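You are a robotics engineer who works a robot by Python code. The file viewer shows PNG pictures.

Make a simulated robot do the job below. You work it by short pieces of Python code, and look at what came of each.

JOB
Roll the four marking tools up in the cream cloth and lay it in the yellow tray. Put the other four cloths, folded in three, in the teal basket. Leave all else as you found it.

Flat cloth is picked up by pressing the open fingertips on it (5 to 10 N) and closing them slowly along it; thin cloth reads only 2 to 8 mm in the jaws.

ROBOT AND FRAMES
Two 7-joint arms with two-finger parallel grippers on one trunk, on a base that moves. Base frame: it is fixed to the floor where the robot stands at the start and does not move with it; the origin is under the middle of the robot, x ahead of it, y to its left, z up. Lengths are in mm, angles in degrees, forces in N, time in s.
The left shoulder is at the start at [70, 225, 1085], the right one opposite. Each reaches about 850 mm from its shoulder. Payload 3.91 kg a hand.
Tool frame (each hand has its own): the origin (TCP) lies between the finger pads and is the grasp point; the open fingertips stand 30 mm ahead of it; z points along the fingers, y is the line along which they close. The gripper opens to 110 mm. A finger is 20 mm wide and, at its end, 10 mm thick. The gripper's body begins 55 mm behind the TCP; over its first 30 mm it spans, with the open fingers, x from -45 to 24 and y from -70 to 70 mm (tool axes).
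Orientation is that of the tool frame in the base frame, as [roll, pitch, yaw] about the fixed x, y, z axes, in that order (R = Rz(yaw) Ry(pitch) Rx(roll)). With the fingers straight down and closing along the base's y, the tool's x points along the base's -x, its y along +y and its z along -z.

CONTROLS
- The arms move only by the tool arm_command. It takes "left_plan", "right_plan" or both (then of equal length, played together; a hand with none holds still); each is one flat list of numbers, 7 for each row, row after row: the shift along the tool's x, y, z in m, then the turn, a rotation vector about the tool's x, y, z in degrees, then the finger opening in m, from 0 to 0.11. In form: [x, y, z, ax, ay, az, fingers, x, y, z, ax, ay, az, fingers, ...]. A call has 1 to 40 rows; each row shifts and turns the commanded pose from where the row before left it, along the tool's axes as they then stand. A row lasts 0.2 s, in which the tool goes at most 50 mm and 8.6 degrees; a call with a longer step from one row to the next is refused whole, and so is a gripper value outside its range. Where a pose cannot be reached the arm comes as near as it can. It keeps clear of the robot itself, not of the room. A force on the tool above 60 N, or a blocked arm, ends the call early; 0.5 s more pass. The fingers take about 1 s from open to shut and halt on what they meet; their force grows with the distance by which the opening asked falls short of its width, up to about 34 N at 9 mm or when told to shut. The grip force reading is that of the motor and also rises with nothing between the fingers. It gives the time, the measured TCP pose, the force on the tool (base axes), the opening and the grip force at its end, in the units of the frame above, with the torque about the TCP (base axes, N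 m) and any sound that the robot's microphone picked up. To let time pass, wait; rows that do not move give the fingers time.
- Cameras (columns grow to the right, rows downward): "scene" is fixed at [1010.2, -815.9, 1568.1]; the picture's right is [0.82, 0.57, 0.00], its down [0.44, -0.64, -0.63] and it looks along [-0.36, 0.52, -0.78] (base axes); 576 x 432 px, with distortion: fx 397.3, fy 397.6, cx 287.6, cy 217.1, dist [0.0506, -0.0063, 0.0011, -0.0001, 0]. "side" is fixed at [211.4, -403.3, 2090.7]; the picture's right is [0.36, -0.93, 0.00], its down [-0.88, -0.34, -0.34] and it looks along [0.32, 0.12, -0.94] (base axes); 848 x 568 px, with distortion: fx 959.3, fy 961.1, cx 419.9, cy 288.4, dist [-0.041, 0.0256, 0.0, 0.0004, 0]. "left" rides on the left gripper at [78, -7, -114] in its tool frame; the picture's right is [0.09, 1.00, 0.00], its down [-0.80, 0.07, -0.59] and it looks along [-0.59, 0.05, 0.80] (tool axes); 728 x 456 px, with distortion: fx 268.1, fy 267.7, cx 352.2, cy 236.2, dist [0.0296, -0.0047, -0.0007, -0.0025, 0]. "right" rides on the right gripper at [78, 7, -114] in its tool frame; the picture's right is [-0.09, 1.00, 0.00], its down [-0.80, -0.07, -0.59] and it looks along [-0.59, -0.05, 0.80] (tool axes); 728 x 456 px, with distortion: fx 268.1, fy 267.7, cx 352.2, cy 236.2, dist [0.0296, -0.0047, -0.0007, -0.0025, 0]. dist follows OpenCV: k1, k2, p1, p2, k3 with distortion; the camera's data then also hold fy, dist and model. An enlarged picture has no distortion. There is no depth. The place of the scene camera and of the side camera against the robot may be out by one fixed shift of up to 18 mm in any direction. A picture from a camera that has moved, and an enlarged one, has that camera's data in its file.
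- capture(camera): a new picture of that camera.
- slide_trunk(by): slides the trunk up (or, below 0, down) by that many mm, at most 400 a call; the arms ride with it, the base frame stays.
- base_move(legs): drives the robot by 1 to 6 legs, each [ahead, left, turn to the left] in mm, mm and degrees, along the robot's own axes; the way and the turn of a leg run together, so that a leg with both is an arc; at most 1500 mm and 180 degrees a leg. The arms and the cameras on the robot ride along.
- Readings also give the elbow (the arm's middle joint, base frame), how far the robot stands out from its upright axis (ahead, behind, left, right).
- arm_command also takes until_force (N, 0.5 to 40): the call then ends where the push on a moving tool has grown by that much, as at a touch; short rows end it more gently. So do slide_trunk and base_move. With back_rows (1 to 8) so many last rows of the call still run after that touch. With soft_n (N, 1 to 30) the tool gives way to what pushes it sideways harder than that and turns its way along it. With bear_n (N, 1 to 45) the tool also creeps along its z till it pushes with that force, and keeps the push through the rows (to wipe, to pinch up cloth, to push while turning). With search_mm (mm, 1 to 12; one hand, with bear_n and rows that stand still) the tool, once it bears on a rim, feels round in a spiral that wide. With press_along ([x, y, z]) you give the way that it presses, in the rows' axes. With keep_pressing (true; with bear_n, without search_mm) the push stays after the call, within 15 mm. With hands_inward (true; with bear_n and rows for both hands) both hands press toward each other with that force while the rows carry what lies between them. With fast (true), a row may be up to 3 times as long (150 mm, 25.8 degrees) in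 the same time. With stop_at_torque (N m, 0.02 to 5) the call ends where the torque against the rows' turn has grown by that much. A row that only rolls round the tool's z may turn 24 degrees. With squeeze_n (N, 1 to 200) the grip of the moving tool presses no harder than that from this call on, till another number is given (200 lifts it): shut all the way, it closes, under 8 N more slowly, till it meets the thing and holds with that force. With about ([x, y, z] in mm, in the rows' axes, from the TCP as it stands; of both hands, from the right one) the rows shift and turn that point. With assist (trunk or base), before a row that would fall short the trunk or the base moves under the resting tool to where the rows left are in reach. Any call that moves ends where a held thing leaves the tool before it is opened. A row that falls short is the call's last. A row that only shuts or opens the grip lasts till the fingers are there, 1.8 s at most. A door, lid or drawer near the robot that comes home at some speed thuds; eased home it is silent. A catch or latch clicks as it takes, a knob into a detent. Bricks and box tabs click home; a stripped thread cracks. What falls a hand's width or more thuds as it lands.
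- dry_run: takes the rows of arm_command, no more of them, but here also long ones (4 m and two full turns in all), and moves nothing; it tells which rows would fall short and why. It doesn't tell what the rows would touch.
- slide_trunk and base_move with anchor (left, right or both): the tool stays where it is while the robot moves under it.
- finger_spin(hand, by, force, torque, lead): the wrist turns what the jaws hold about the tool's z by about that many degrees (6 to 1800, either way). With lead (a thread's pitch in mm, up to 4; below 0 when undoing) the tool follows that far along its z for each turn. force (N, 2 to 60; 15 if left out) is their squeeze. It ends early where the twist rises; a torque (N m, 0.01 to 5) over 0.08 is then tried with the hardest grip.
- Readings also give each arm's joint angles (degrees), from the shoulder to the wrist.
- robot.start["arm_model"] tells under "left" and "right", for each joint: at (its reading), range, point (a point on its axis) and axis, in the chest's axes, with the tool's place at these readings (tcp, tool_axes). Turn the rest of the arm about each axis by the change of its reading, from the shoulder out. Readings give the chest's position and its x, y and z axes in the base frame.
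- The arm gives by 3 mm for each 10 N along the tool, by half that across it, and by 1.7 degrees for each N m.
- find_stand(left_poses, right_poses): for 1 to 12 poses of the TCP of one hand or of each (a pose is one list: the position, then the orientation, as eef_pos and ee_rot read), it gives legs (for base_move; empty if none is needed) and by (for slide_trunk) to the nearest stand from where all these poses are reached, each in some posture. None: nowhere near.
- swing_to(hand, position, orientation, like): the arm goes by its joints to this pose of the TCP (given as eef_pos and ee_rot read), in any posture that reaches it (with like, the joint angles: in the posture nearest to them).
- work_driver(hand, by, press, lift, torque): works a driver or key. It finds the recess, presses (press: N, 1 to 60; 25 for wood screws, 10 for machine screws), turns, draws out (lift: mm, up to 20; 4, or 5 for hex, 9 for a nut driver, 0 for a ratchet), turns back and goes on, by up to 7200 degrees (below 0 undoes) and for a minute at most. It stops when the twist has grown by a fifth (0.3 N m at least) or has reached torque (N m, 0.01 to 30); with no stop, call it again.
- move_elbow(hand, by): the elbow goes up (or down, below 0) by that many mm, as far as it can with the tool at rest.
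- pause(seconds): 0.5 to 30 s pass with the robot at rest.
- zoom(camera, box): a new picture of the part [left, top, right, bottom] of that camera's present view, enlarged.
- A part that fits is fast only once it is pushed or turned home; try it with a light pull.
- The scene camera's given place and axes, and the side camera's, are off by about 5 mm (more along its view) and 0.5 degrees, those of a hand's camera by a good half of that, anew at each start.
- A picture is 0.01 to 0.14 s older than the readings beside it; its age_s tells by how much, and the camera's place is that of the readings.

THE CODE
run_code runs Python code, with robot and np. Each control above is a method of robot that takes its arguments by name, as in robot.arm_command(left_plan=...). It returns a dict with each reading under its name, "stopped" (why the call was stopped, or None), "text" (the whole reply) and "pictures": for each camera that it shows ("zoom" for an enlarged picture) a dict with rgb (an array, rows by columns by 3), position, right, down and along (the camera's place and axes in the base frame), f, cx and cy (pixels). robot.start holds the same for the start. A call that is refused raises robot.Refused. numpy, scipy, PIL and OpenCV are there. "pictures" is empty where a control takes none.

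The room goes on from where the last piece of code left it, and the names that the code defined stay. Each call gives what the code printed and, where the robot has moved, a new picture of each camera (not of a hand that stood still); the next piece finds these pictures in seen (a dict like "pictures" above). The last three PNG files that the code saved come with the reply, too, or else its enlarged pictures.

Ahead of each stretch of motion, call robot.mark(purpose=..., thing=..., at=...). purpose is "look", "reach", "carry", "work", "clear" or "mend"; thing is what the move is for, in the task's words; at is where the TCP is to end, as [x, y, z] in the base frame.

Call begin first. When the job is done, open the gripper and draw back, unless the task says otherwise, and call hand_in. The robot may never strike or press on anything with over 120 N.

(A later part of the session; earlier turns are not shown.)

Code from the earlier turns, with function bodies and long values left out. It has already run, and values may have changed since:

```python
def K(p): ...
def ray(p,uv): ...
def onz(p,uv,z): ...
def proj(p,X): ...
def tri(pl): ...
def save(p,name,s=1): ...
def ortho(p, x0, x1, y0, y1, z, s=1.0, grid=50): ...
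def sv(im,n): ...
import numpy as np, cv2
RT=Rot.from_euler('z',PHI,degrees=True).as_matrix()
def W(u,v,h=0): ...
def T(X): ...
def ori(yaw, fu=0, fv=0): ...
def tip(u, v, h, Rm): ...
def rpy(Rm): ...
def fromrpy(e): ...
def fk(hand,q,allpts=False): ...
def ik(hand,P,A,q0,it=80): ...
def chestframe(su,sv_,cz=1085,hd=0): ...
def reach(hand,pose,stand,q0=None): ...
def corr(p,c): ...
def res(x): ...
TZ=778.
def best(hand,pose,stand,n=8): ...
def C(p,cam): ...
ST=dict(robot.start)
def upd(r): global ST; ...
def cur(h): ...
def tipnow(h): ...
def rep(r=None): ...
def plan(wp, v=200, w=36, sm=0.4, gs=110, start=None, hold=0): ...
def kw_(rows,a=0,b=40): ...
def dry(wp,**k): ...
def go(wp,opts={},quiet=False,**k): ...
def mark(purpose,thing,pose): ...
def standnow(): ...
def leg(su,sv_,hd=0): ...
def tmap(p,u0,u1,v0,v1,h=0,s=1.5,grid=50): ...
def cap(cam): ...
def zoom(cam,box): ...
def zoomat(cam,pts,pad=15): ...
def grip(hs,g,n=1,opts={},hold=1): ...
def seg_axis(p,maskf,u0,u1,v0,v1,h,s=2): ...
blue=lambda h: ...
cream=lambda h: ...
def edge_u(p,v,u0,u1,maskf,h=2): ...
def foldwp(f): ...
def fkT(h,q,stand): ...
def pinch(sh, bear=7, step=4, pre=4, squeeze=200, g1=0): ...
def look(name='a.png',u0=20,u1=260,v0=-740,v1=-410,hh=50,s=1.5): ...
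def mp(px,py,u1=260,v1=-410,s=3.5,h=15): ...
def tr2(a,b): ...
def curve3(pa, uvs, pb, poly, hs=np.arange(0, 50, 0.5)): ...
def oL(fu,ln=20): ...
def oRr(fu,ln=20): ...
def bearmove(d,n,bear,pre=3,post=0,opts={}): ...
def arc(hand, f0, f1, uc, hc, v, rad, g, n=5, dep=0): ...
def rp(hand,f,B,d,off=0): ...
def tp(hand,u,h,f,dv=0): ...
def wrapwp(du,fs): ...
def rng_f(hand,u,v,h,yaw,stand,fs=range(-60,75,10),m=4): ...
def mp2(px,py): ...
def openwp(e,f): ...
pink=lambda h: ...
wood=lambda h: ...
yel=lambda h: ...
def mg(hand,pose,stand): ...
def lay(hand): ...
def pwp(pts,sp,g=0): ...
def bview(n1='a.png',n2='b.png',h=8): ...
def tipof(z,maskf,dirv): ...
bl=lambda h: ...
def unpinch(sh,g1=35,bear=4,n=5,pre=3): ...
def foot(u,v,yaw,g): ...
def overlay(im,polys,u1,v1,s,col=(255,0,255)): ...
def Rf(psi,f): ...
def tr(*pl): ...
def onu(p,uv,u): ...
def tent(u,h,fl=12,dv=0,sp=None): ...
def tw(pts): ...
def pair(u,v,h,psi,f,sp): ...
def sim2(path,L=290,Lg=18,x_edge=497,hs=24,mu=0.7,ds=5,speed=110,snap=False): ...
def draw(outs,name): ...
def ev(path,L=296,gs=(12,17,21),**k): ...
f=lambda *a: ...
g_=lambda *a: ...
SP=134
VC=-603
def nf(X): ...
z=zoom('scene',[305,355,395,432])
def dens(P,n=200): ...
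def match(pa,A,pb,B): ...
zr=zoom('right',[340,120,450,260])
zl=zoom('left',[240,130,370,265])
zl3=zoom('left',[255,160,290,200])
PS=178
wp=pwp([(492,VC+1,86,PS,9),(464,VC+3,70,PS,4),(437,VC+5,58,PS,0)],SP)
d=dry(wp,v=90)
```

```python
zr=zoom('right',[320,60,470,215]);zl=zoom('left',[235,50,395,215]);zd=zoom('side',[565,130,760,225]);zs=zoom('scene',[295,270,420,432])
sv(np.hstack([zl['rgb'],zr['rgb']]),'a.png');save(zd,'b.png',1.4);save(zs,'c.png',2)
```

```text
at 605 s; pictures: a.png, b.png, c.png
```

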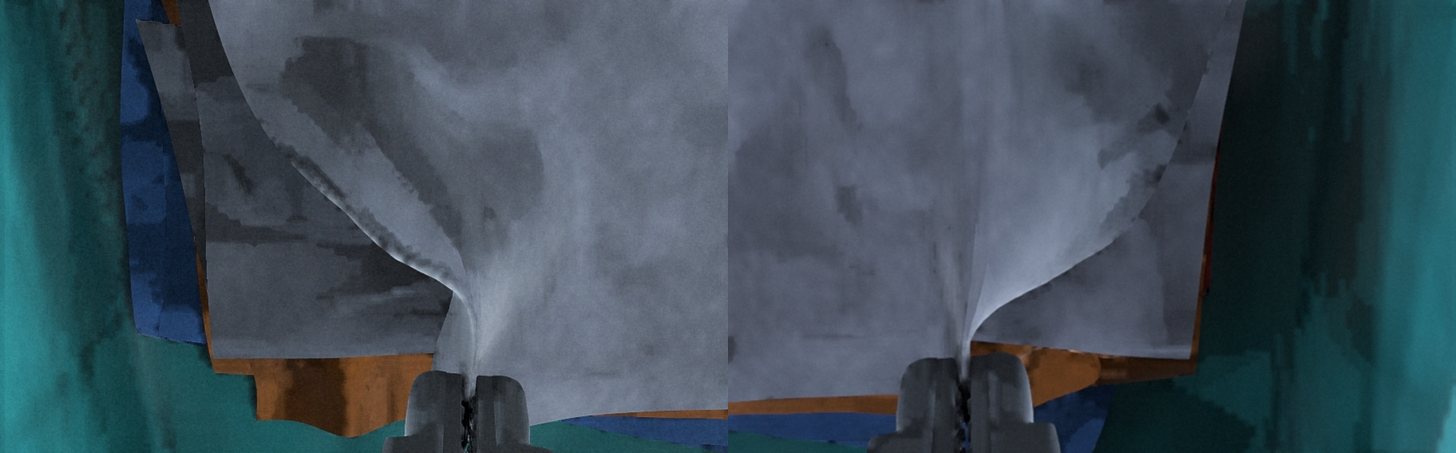

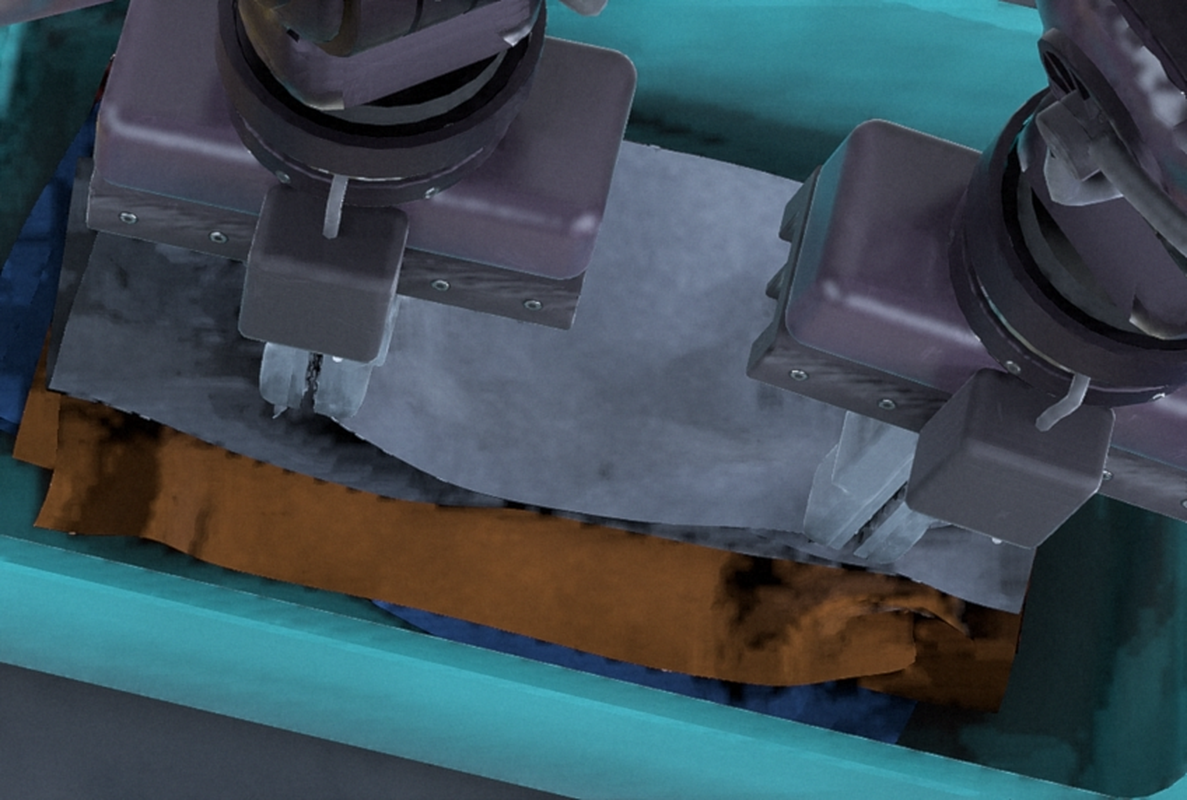

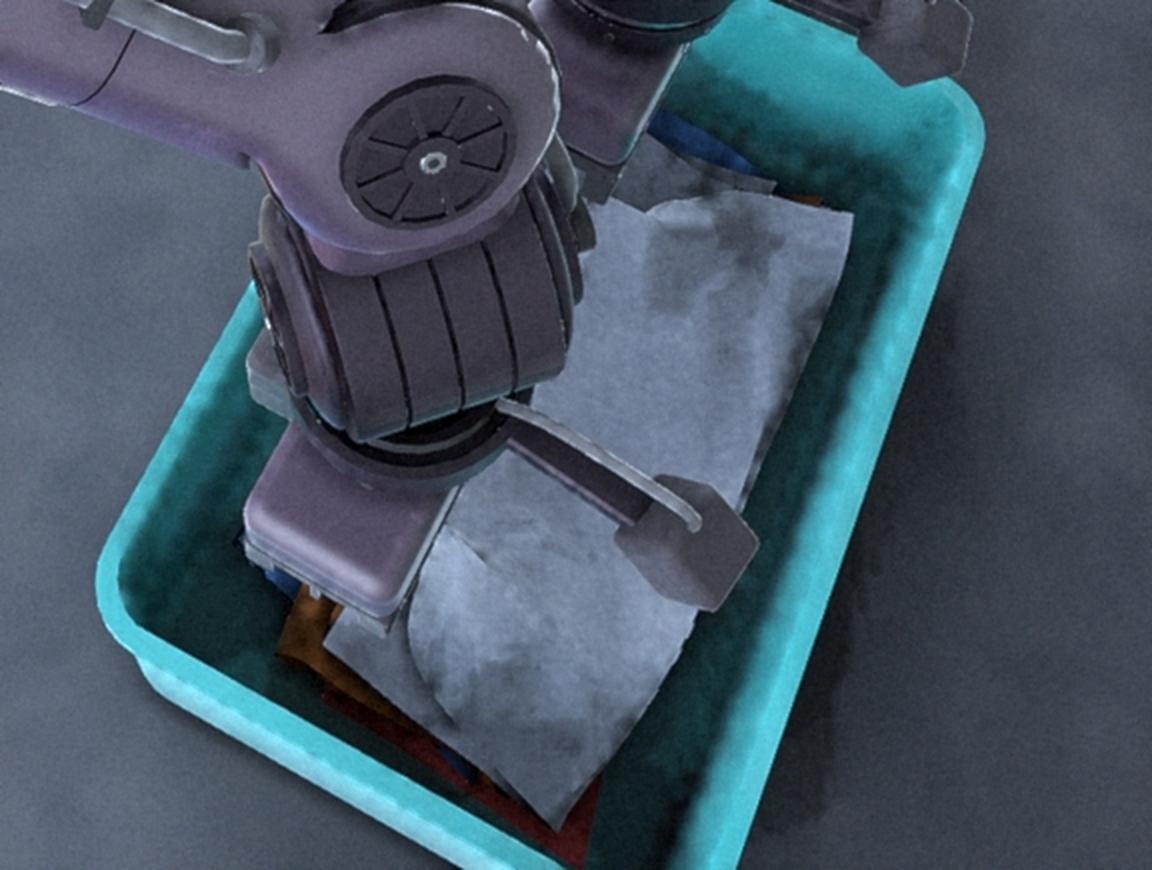

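```python
RLq=ori(179,0,-3);RRq=ori(179,1,4)
wp={'left':[(tip(435,-523,48,RLq),0),(tip(434,-523,35,RLq),0,40)],'right':[(tip(435,-664,50,RRq),0),(tip(435,-664,38,RRq),0,40)]}
d=dry(wp,v=50)
if 'every row' in d['text']:
    mark('carry','grey cloth',wp['right'][-1][0])
    r=go(wp,v=50)
    zr=zoom('right',[300,60,490,225]);zl=zoom('left',[225,50,415,225]);zd=zoom('side',[565,130,760,225])
    sv(np.hstack([zl['rgb'],zr['rgb']]),'a.png');save(zd,'b.png',1.4)
```

```text
dry 5 rows: every row is in reach
  | left joints allow a turn about the tool's z of: [150.0, -360.0]
  | right joints allow a turn about the tool's z of: [20.0, -140.0]
L tip [ 434.1 -522.8   34.8] z [0.0, -0.05, -1.0] F [ 2.9  3.  -0.3] gap 1.7 g 28.1 q [78, 10, -126, 50, -49, 14, -36]
R tip [ 434.8 -664.1   38. ] z [0.02, 0.07, -1.0] F [-1.2  0.6 -0.3] gap 1.7 g 20.7 q [71, -16, -138, 20, -49, 31, -40]
at 607 s; pictures: scene, right, left, side, a.png, b.png
```

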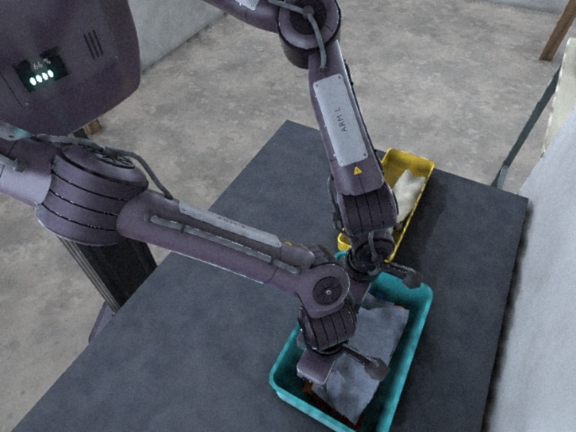

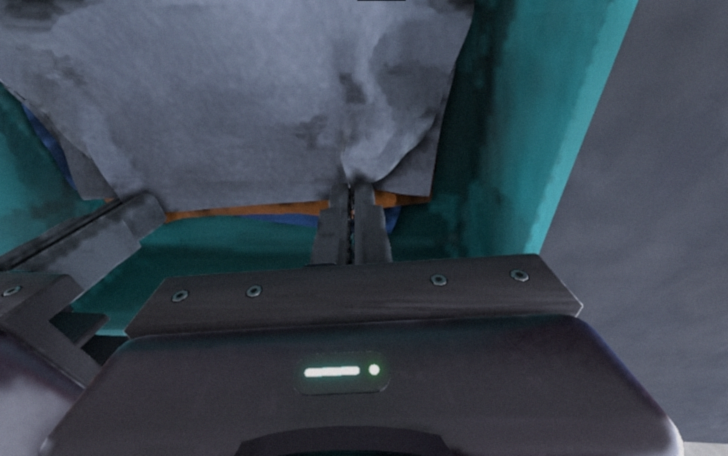

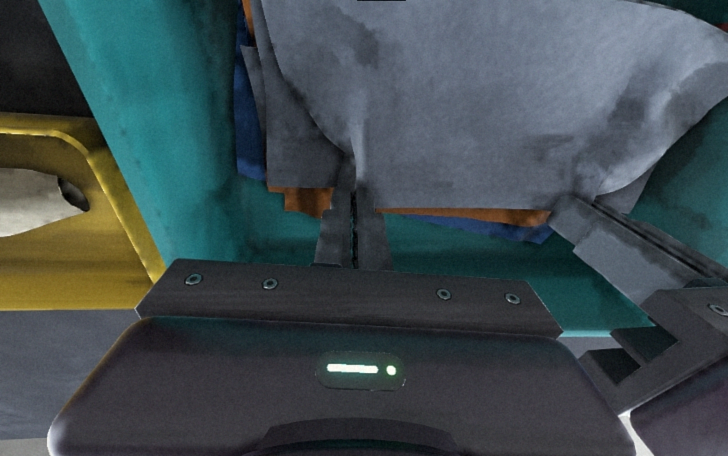

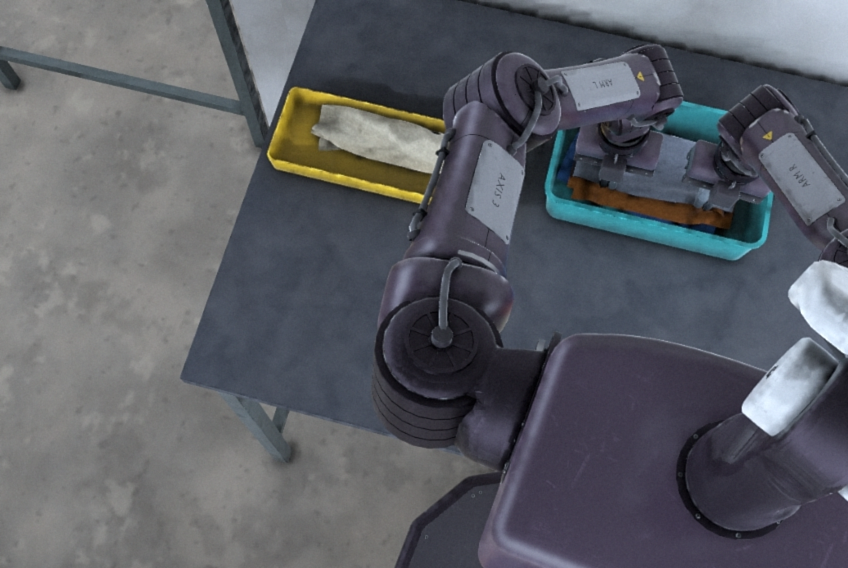

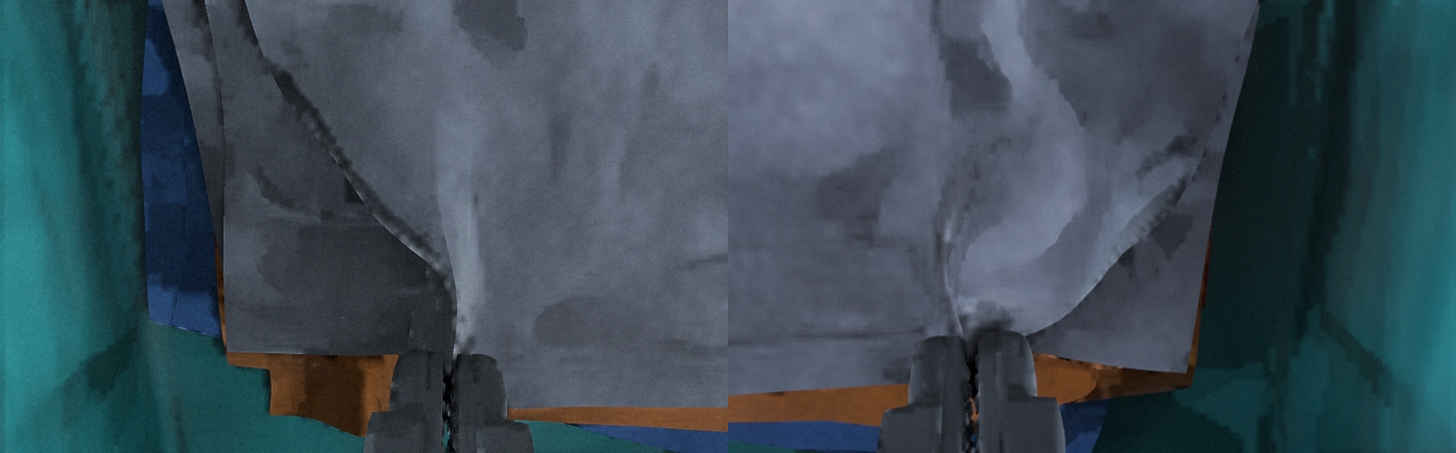

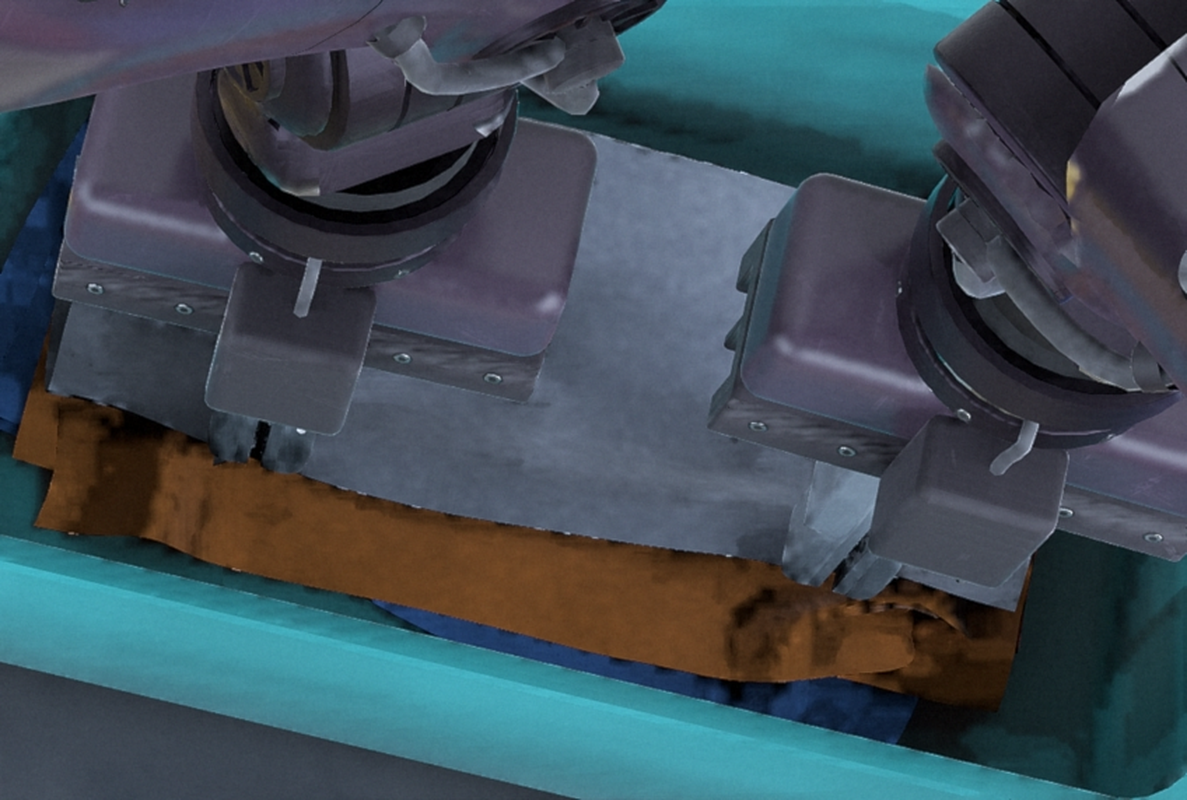

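```python
wp={'left':[(tip(434,-523,27,RLq),0,40),(tip(433,-504,26,RLq),36,24),(tip(431,-501,58,RLq),38,90),(tip(400,-495,160,Rf(179,8)),46)],
    'right':[(tip(434,-664,35,RRq),0,40),(tip(433,-679,35,ori(179,2,3)),30,20),(tip(430,-681,64,ori(179,3,3)),32,90),(tip(400,-695,160,Rf(179,8)),46)]}
d=dry(wp,v=170,gs=45)
if 'every row' in d['text']:
    mark('clear','grey cloth',wp['right'][-1][0])
    r=go(wp,v=170,gs=45)
    bview(h=38)
```

```text
dry 12 rows: every row is in reach
  | left joints allow a turn about the tool's z of: [160.0, -210.0]
  | right joints allow a turn about the tool's z of: [220.0, -160.0]
L tip [ 398.6 -495.5  159.9] z [0.14, 0.0, -0.99] F [ 1.2  2.9 -0.4] gap 45.8 g 0.1 q [95, 29, -120, 89, -59, -3, -25]
R tip [ 399.9 -695.2  160.8] z [0.14, -0.0, -0.99] F [-1.   1.4  0.7] gap 46.4 g 0.0 q [93, 10, -118, 74, -60, 3, -29]
at 610 s; pictures: scene, right, left, side, b.png, a.png
```

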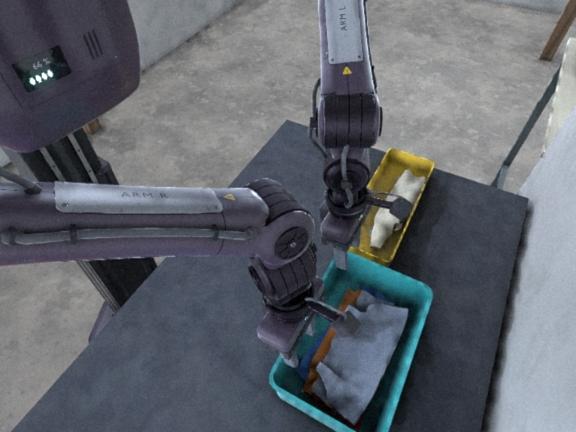

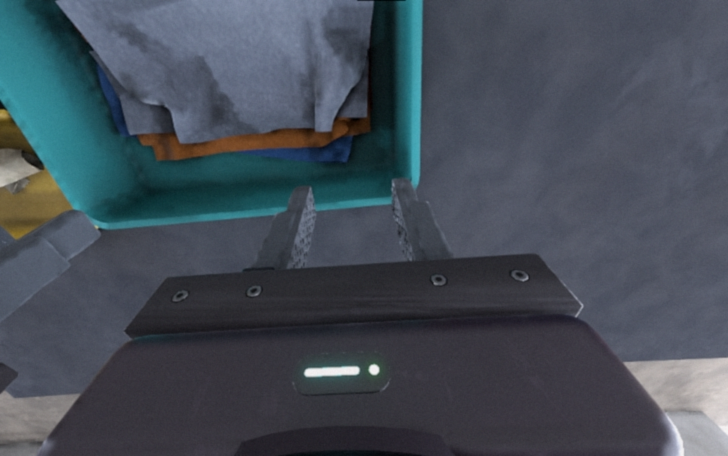

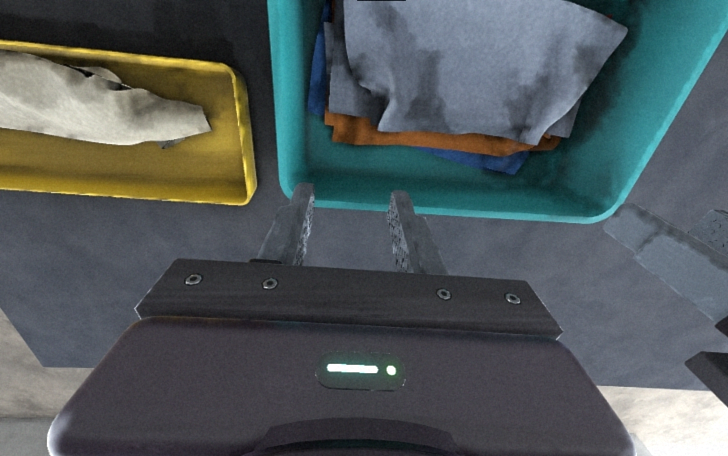

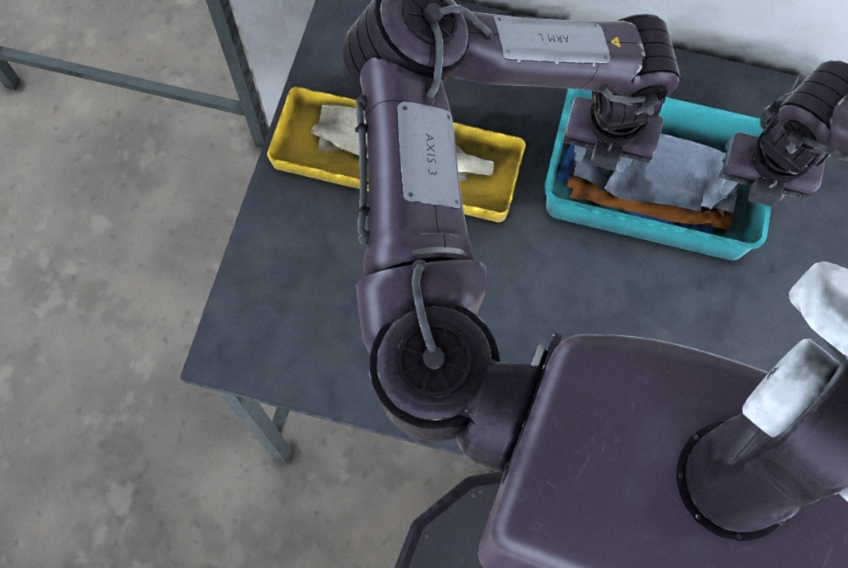

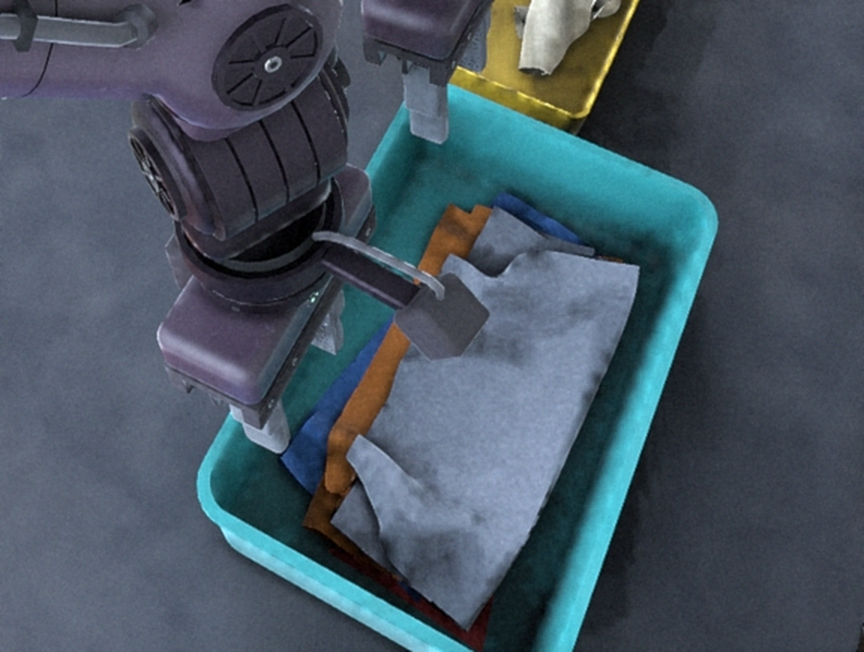

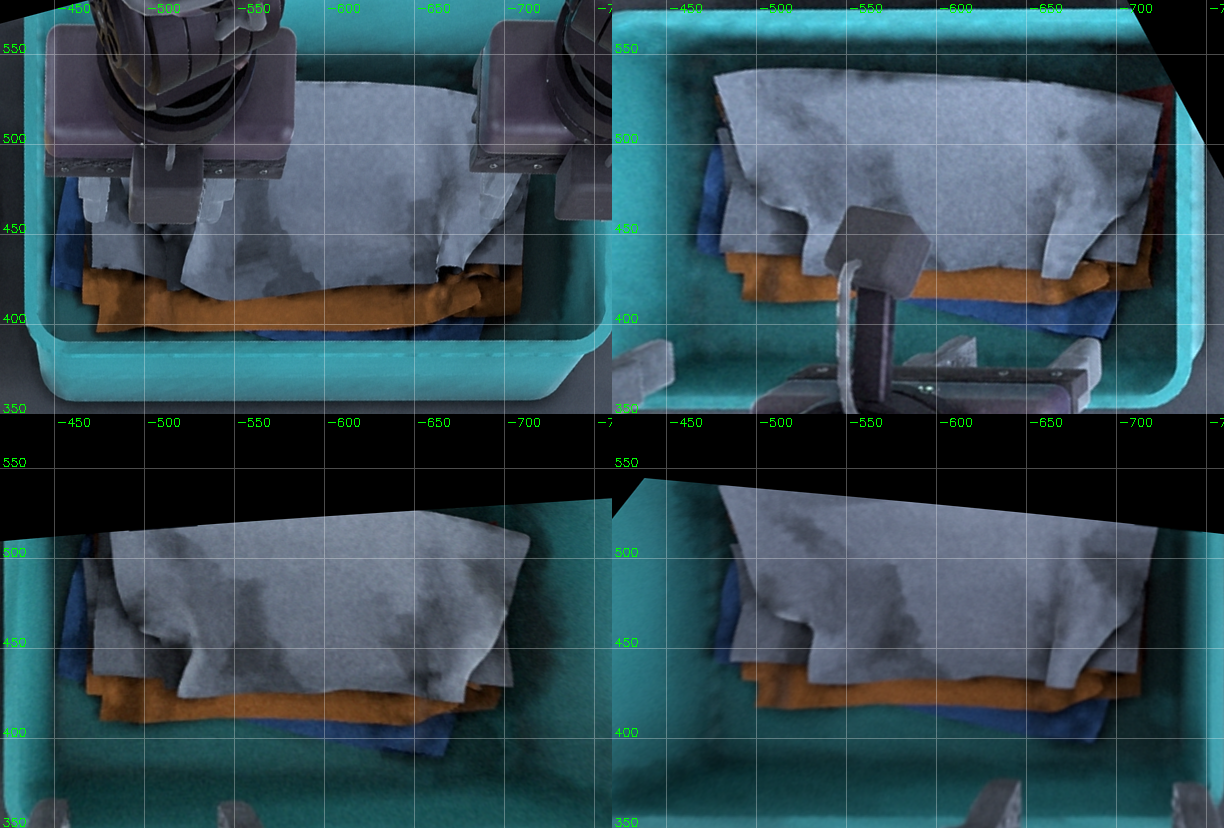

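```python
zlL=zoom('left',[315,40,445,150]);zlR=zoom('left',[490,60,620,170]);zrL=zoom('right',[105,60,235,165]);zrR=zoom('right',[280,50,400,150])
sv(np.vstack([np.hstack([zlL['rgb'],zlR['rgb']]),np.hstack([zrL['rgb'],zrR['rgb']])]),'a.png')
zd=zoom('side',[565,140,760,235]);save(zd,'b.png',1.6);zs=zoom('scene',[300,275,415,430]);save(zs,'c.png',2.2)
```

```text
at 610 s; pictures: a.png, b.png, c.png
```

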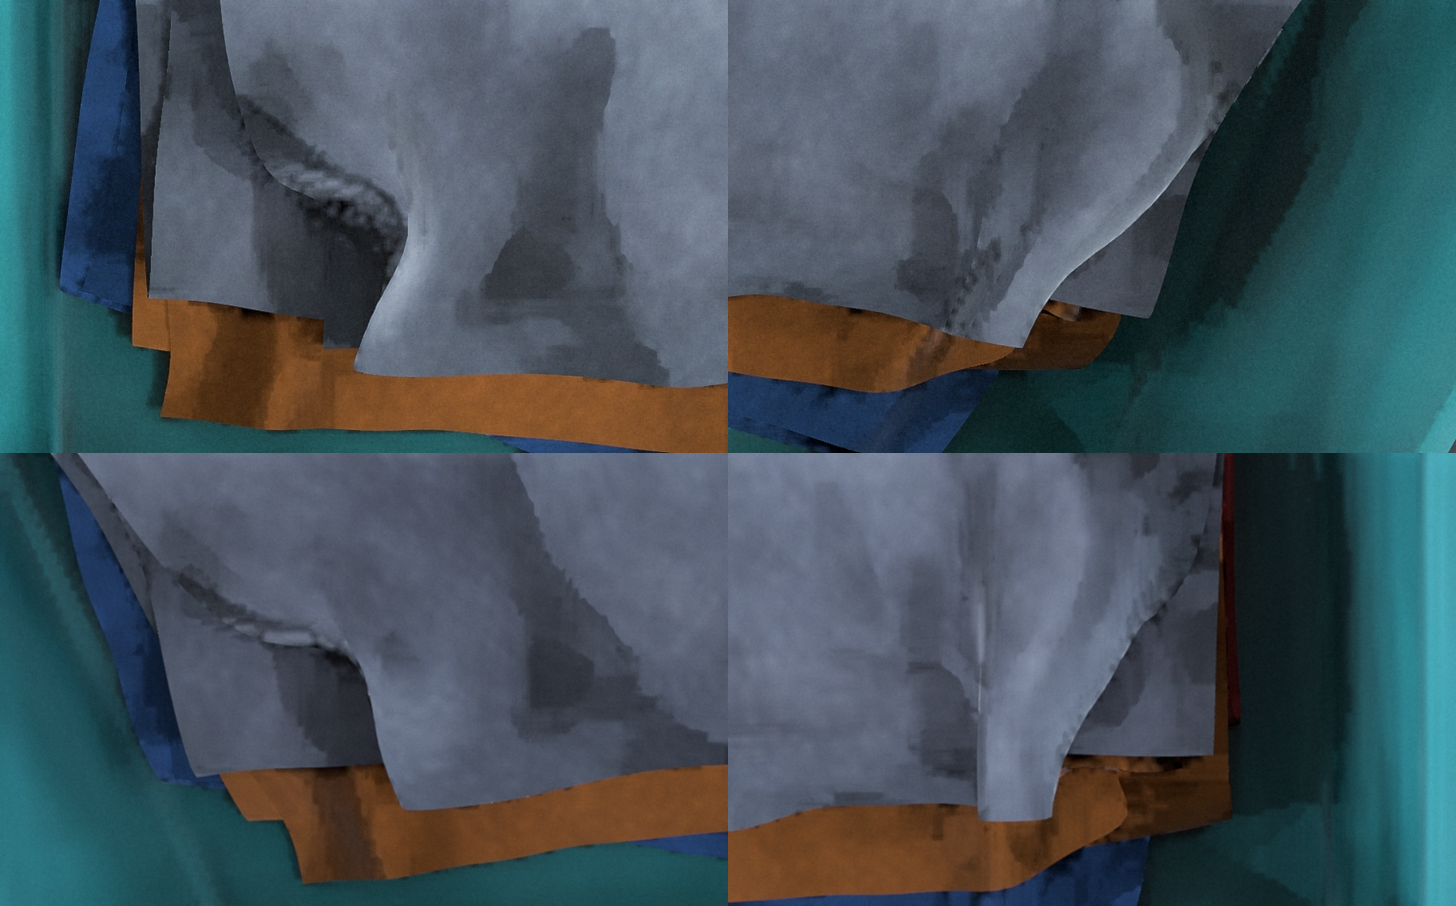

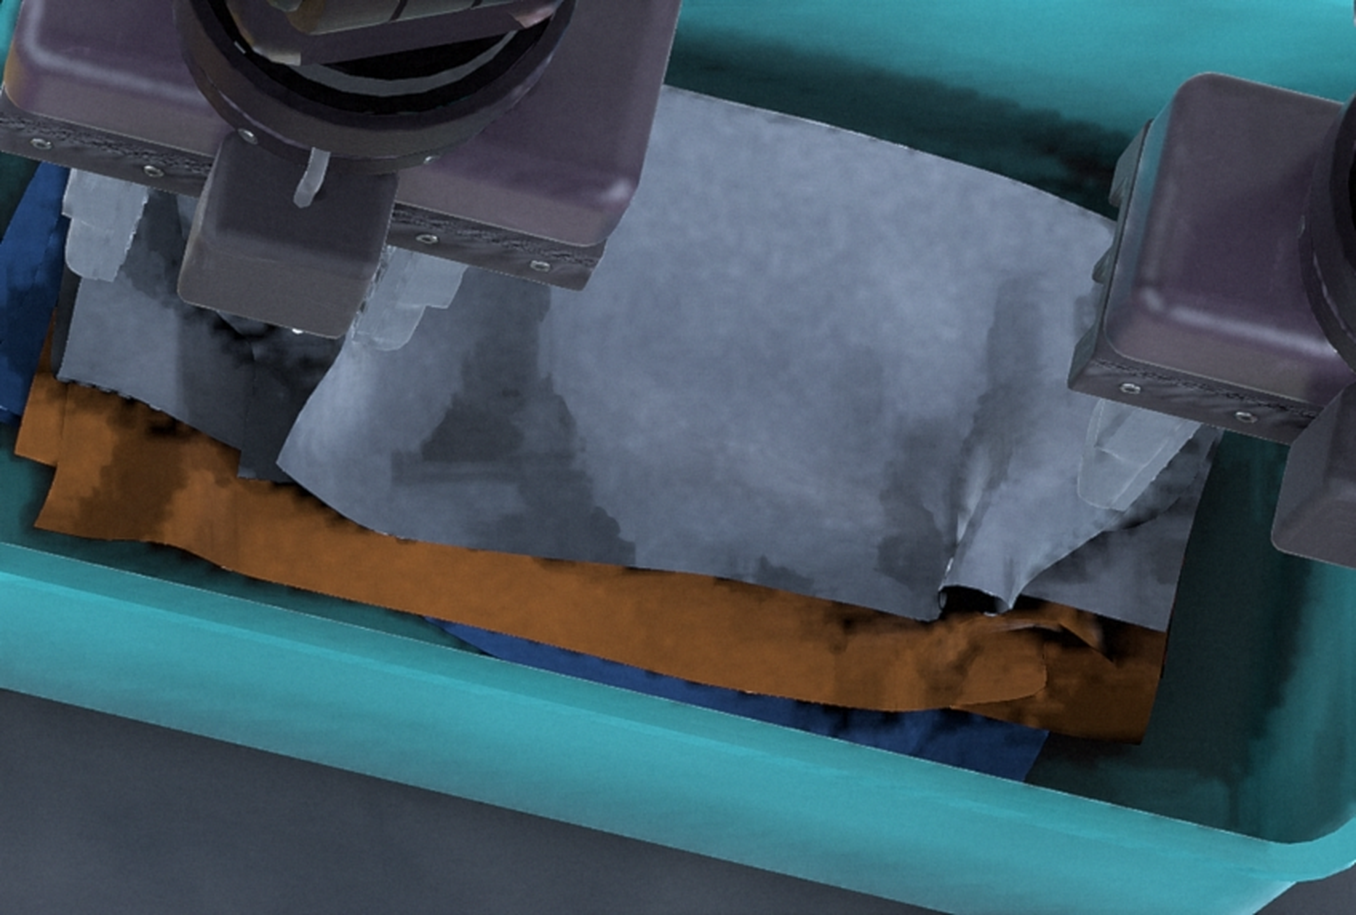

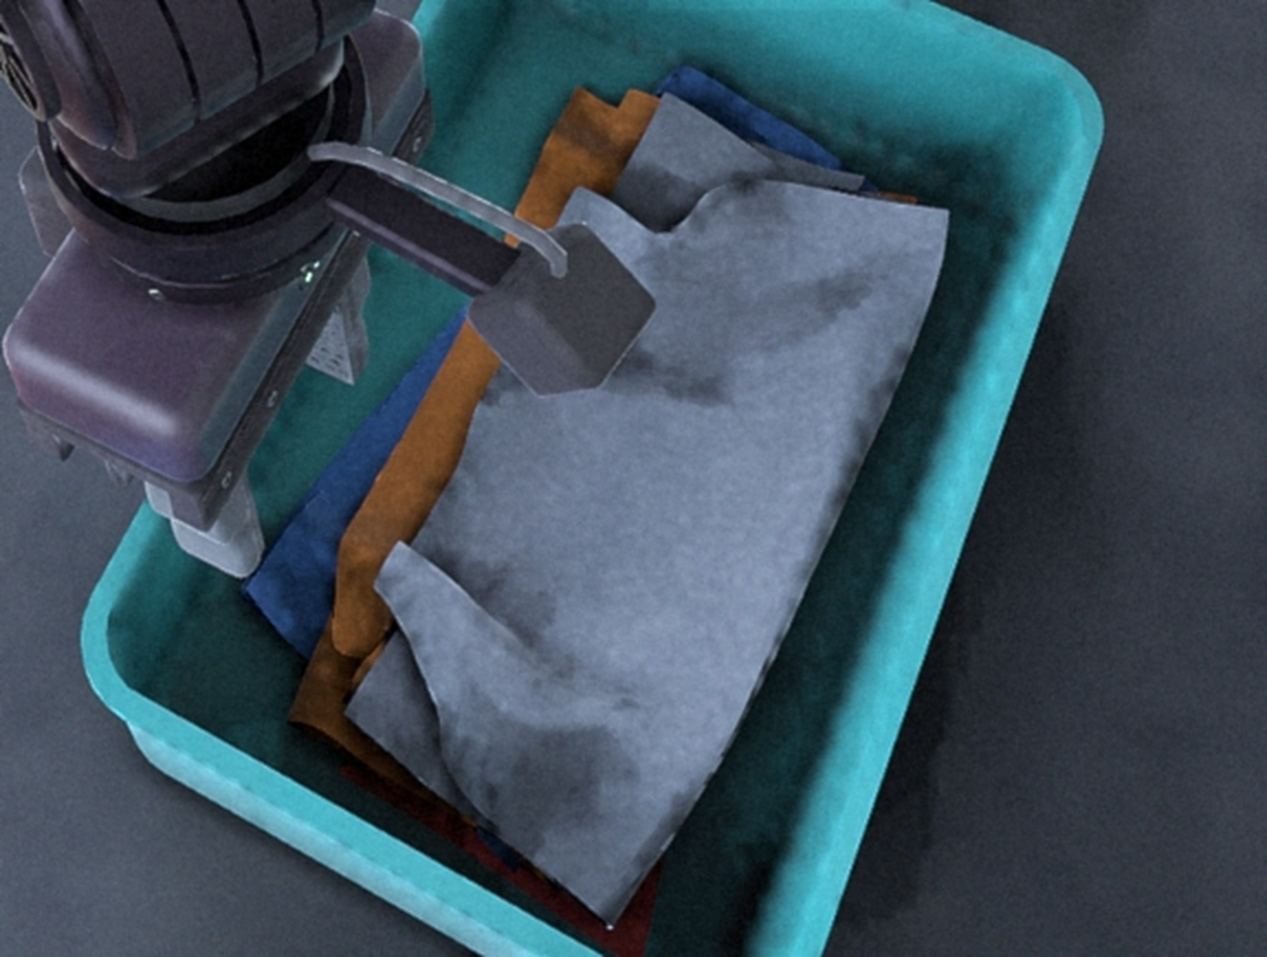

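```python
d16=lambda *a:[x/1.6 for x in a];s22=lambda *a:[x/2.2 for x in a]
print('L flap corner',tr((zlL,[324,347]),(zd,d16(238,476))))
print('L ridge tip',tr((zlL,[357,372]),(zd,d16(277,463)),(zrL,[403,807-453])))
print('L notch',tr((zlL,[407,228]),(zrL,[358,658-453]),(zs,s22(668,233))))
print('L fold end',tr((zlL,[149,297]),(zd,d16(58,380)),(zrL,[197,775-453])))
print('R arch left top',tr((zrR,[980-728,820-453]),(zd,d16(945,585)),(zs,s22(399,541))))
print('R arch right top',tr((zrR,[1052-728,818-453]),(zs,s22(375,586))))
print('R foot',tr((zd,d16(1005,611)),(zrR,[1055-728,790-453])))
print('R fold end',tr((zrR,[1212-728,755-453]),(zd,d16(1165,632)),(zs,s22(345,713))))
```

```text
L flap corner (array([ 425.6, -513.8,   23.8]), [0.7, 0.7])
L ridge tip (array([ 426.4, -521.9,   28.7]), [5.2, 1.8, 4.0])
L notch (array([ 457.9, -527.7,   33.2]), [5.7, 4.0, 3.0])
L fold end (array([ 437.9, -472.2,   21.8]), [4.7, 1.2, 3.8])
R arch left top (array([ 428.3, -662. ,   44.6]), [1.3, 0.2, 1.1])
R arch right top (array([ 427.8, -677.6,   47.8]), [0.7, 0.7])
R foot (array([ 432.1, -677.6,   32.1]), [0.0, 0.0])
R fold end (array([ 434.7, -710.4,   35.1]), [1.0, 0.3, 0.8])
at 610 s; pictures: none, as the robot has not moved
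```

```python
RLq=ori(171,0,0);RRq=ori(180,1,0);yl=(RT.T@RLq)[:2,1];print(yl)
if yl[1]<0:yl=-yl
gL=36;cL=np.array([441,-519.5])+yl*(gL/2+5)   # TCP so that the inner finger stands on the flap
wp={'left':[(tip(cL[0]-5,cL[1]+7,70,ori(173,3,0)),gL),(tip(cL[0],cL[1]+6,36,RLq),gL,70),(tip(cL[0],cL[1],24,RLq),gL,35)],
    'right':[(tip(432,-686,90,ori(180,4,0)),26),(tip(439,-683,58,RRq),24,70),(tip(439,-683,34,RRq),24,45)]}
d=dry(wp,v=150)
if 'every row' in d['text']:
    mark('mend','grey cloth (spread the gathered corners)',wp['right'][-1][0])
    r=go(wp,v=150)
    zr=zoom('right',[280,70,470,225]);zl=zoom('left',[255,70,465,225]);zd=zoom('side',[565,130,760,225])
    sv(np.hstack([zl['rgb'],zr['rgb']]),'a.png');save(zd,'b.png',1.4)
```

```text
[-0.2 -1. ]
dry 11 rows: every row is in reach
  | left joints allow a turn about the tool's z of: [140.0, -360.0]
  | right joints allow a turn about the tool's z of: [90.0, -50.0]
L tip [ 445.7 -496.8   24.7] z [0.01, -0.0, -1.0] F [1.1 2.7 1.2] gap 35.7 g 0.0 q [75, 9, -125, 42, -52, 14, -50]
R tip [ 439.  -682.6   34. ] z [0.02, -0.0, -1.0] F [-0.2  1.3 -0.8] gap 24.1 g 0.0 q [48, -8, -28, 25, -39, -66, -124]
at 617 s; pictures: scene, right, left, side, a.png, b.png
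```

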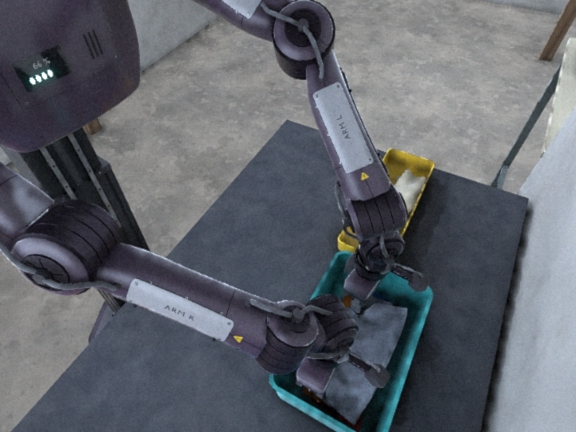

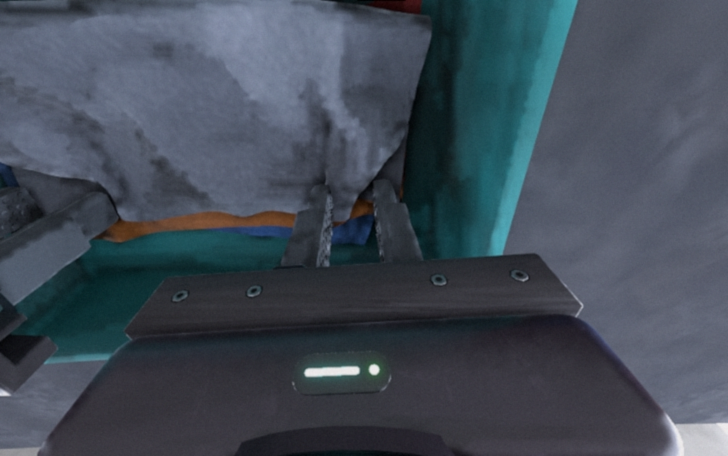

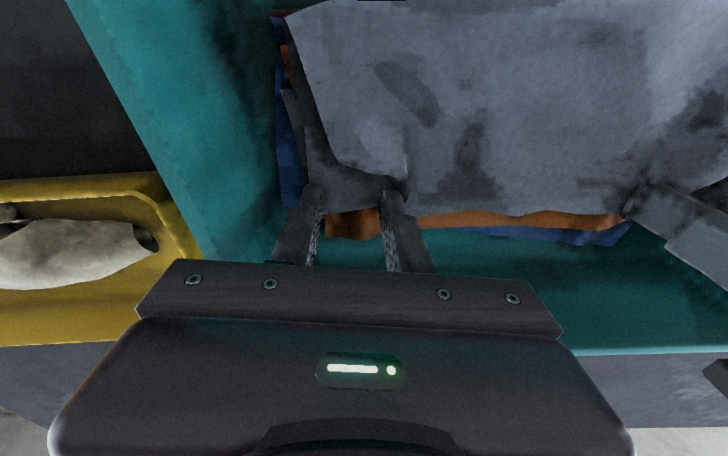

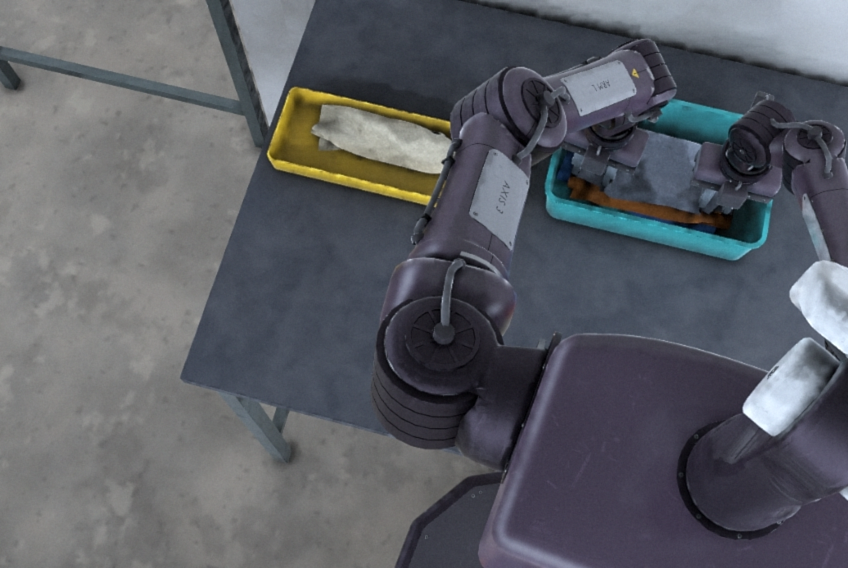

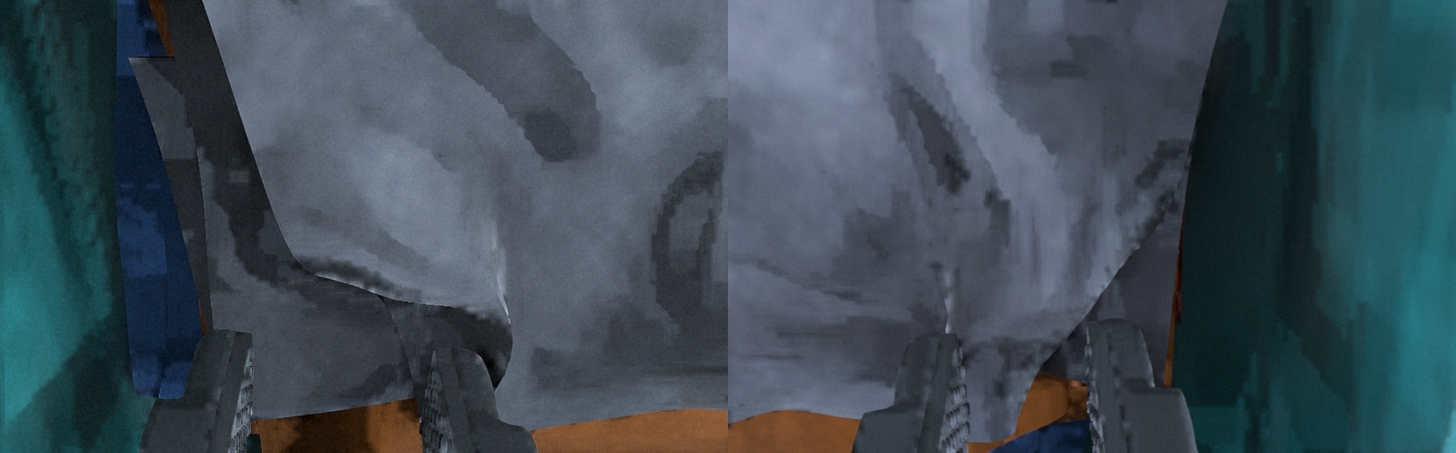

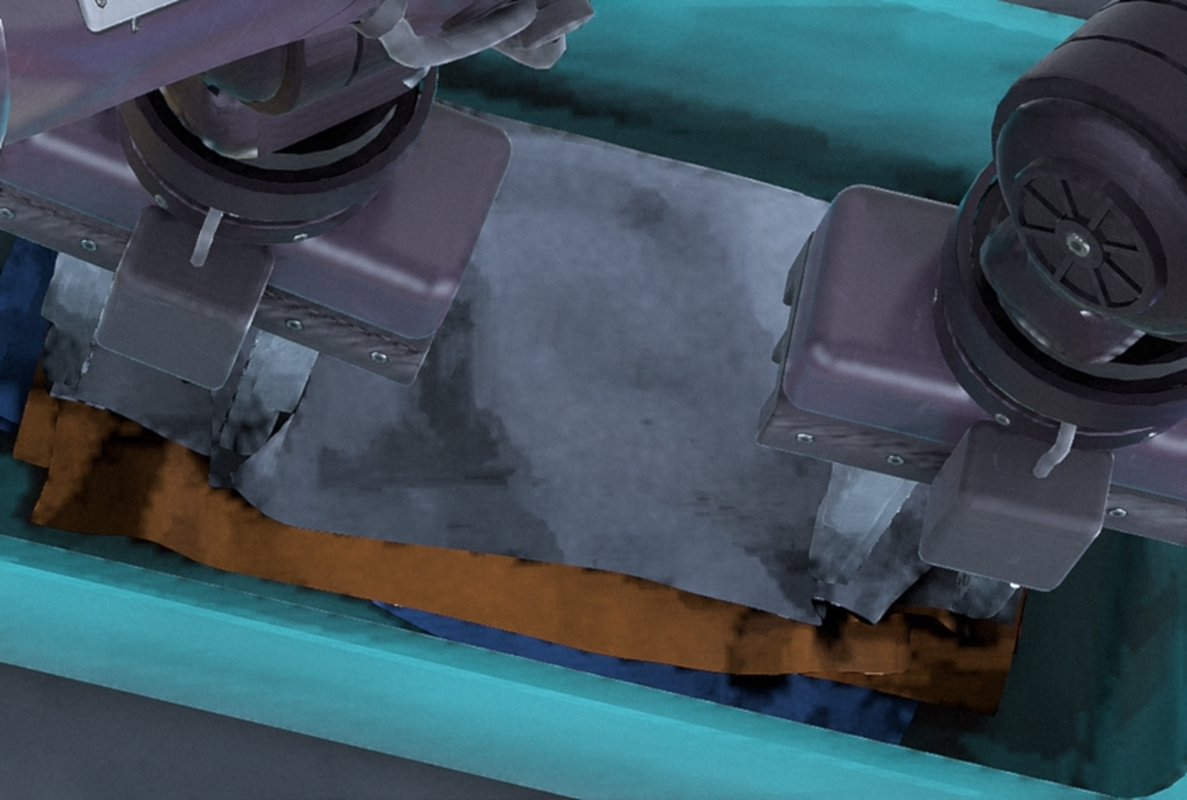

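```python
r=go({'right':[(tip(439,-680,33,RRq),0)]},v=50,gs=28,hold=2,quiet=True)
print('right gap',ST['right_finger_gap'],ST['right_gripper_force'])
RL2=ori(171,0,3)
c0=tipnow('left')[:2]
r=go({'left':[(tip(c0[0],c0[1],23.3,RL2),36)]},v=20,hold=1)
zr=zoom('right',[280,70,470,225]);zl=zoom('left',[255,70,465,225]);sv(np.hstack([zl['rgb'],zr['rgb']]),'a.png')
```

```text
right gap 1.7 34.1
  | left joints allow a turn about the tool's z of: [140.0, -360.0]
L tip [ 445.9 -497.    23. ] z [-0.0, 0.05, -1.0] F [ 1.1  3.6 -0.1] gap 35.7 g 0.0 q [74, 5, -127, 38, -54, 16, -50]
R tip [ 439.1 -680.8   32.9] z [0.02, -0.0, -1.0] F [-0.   1.7 -0.4] gap 1.7 g 33.5 q [49, -9, -28, 24, -38, -66, -125]
at 621 s; pictures: scene, right, side, a.png
```

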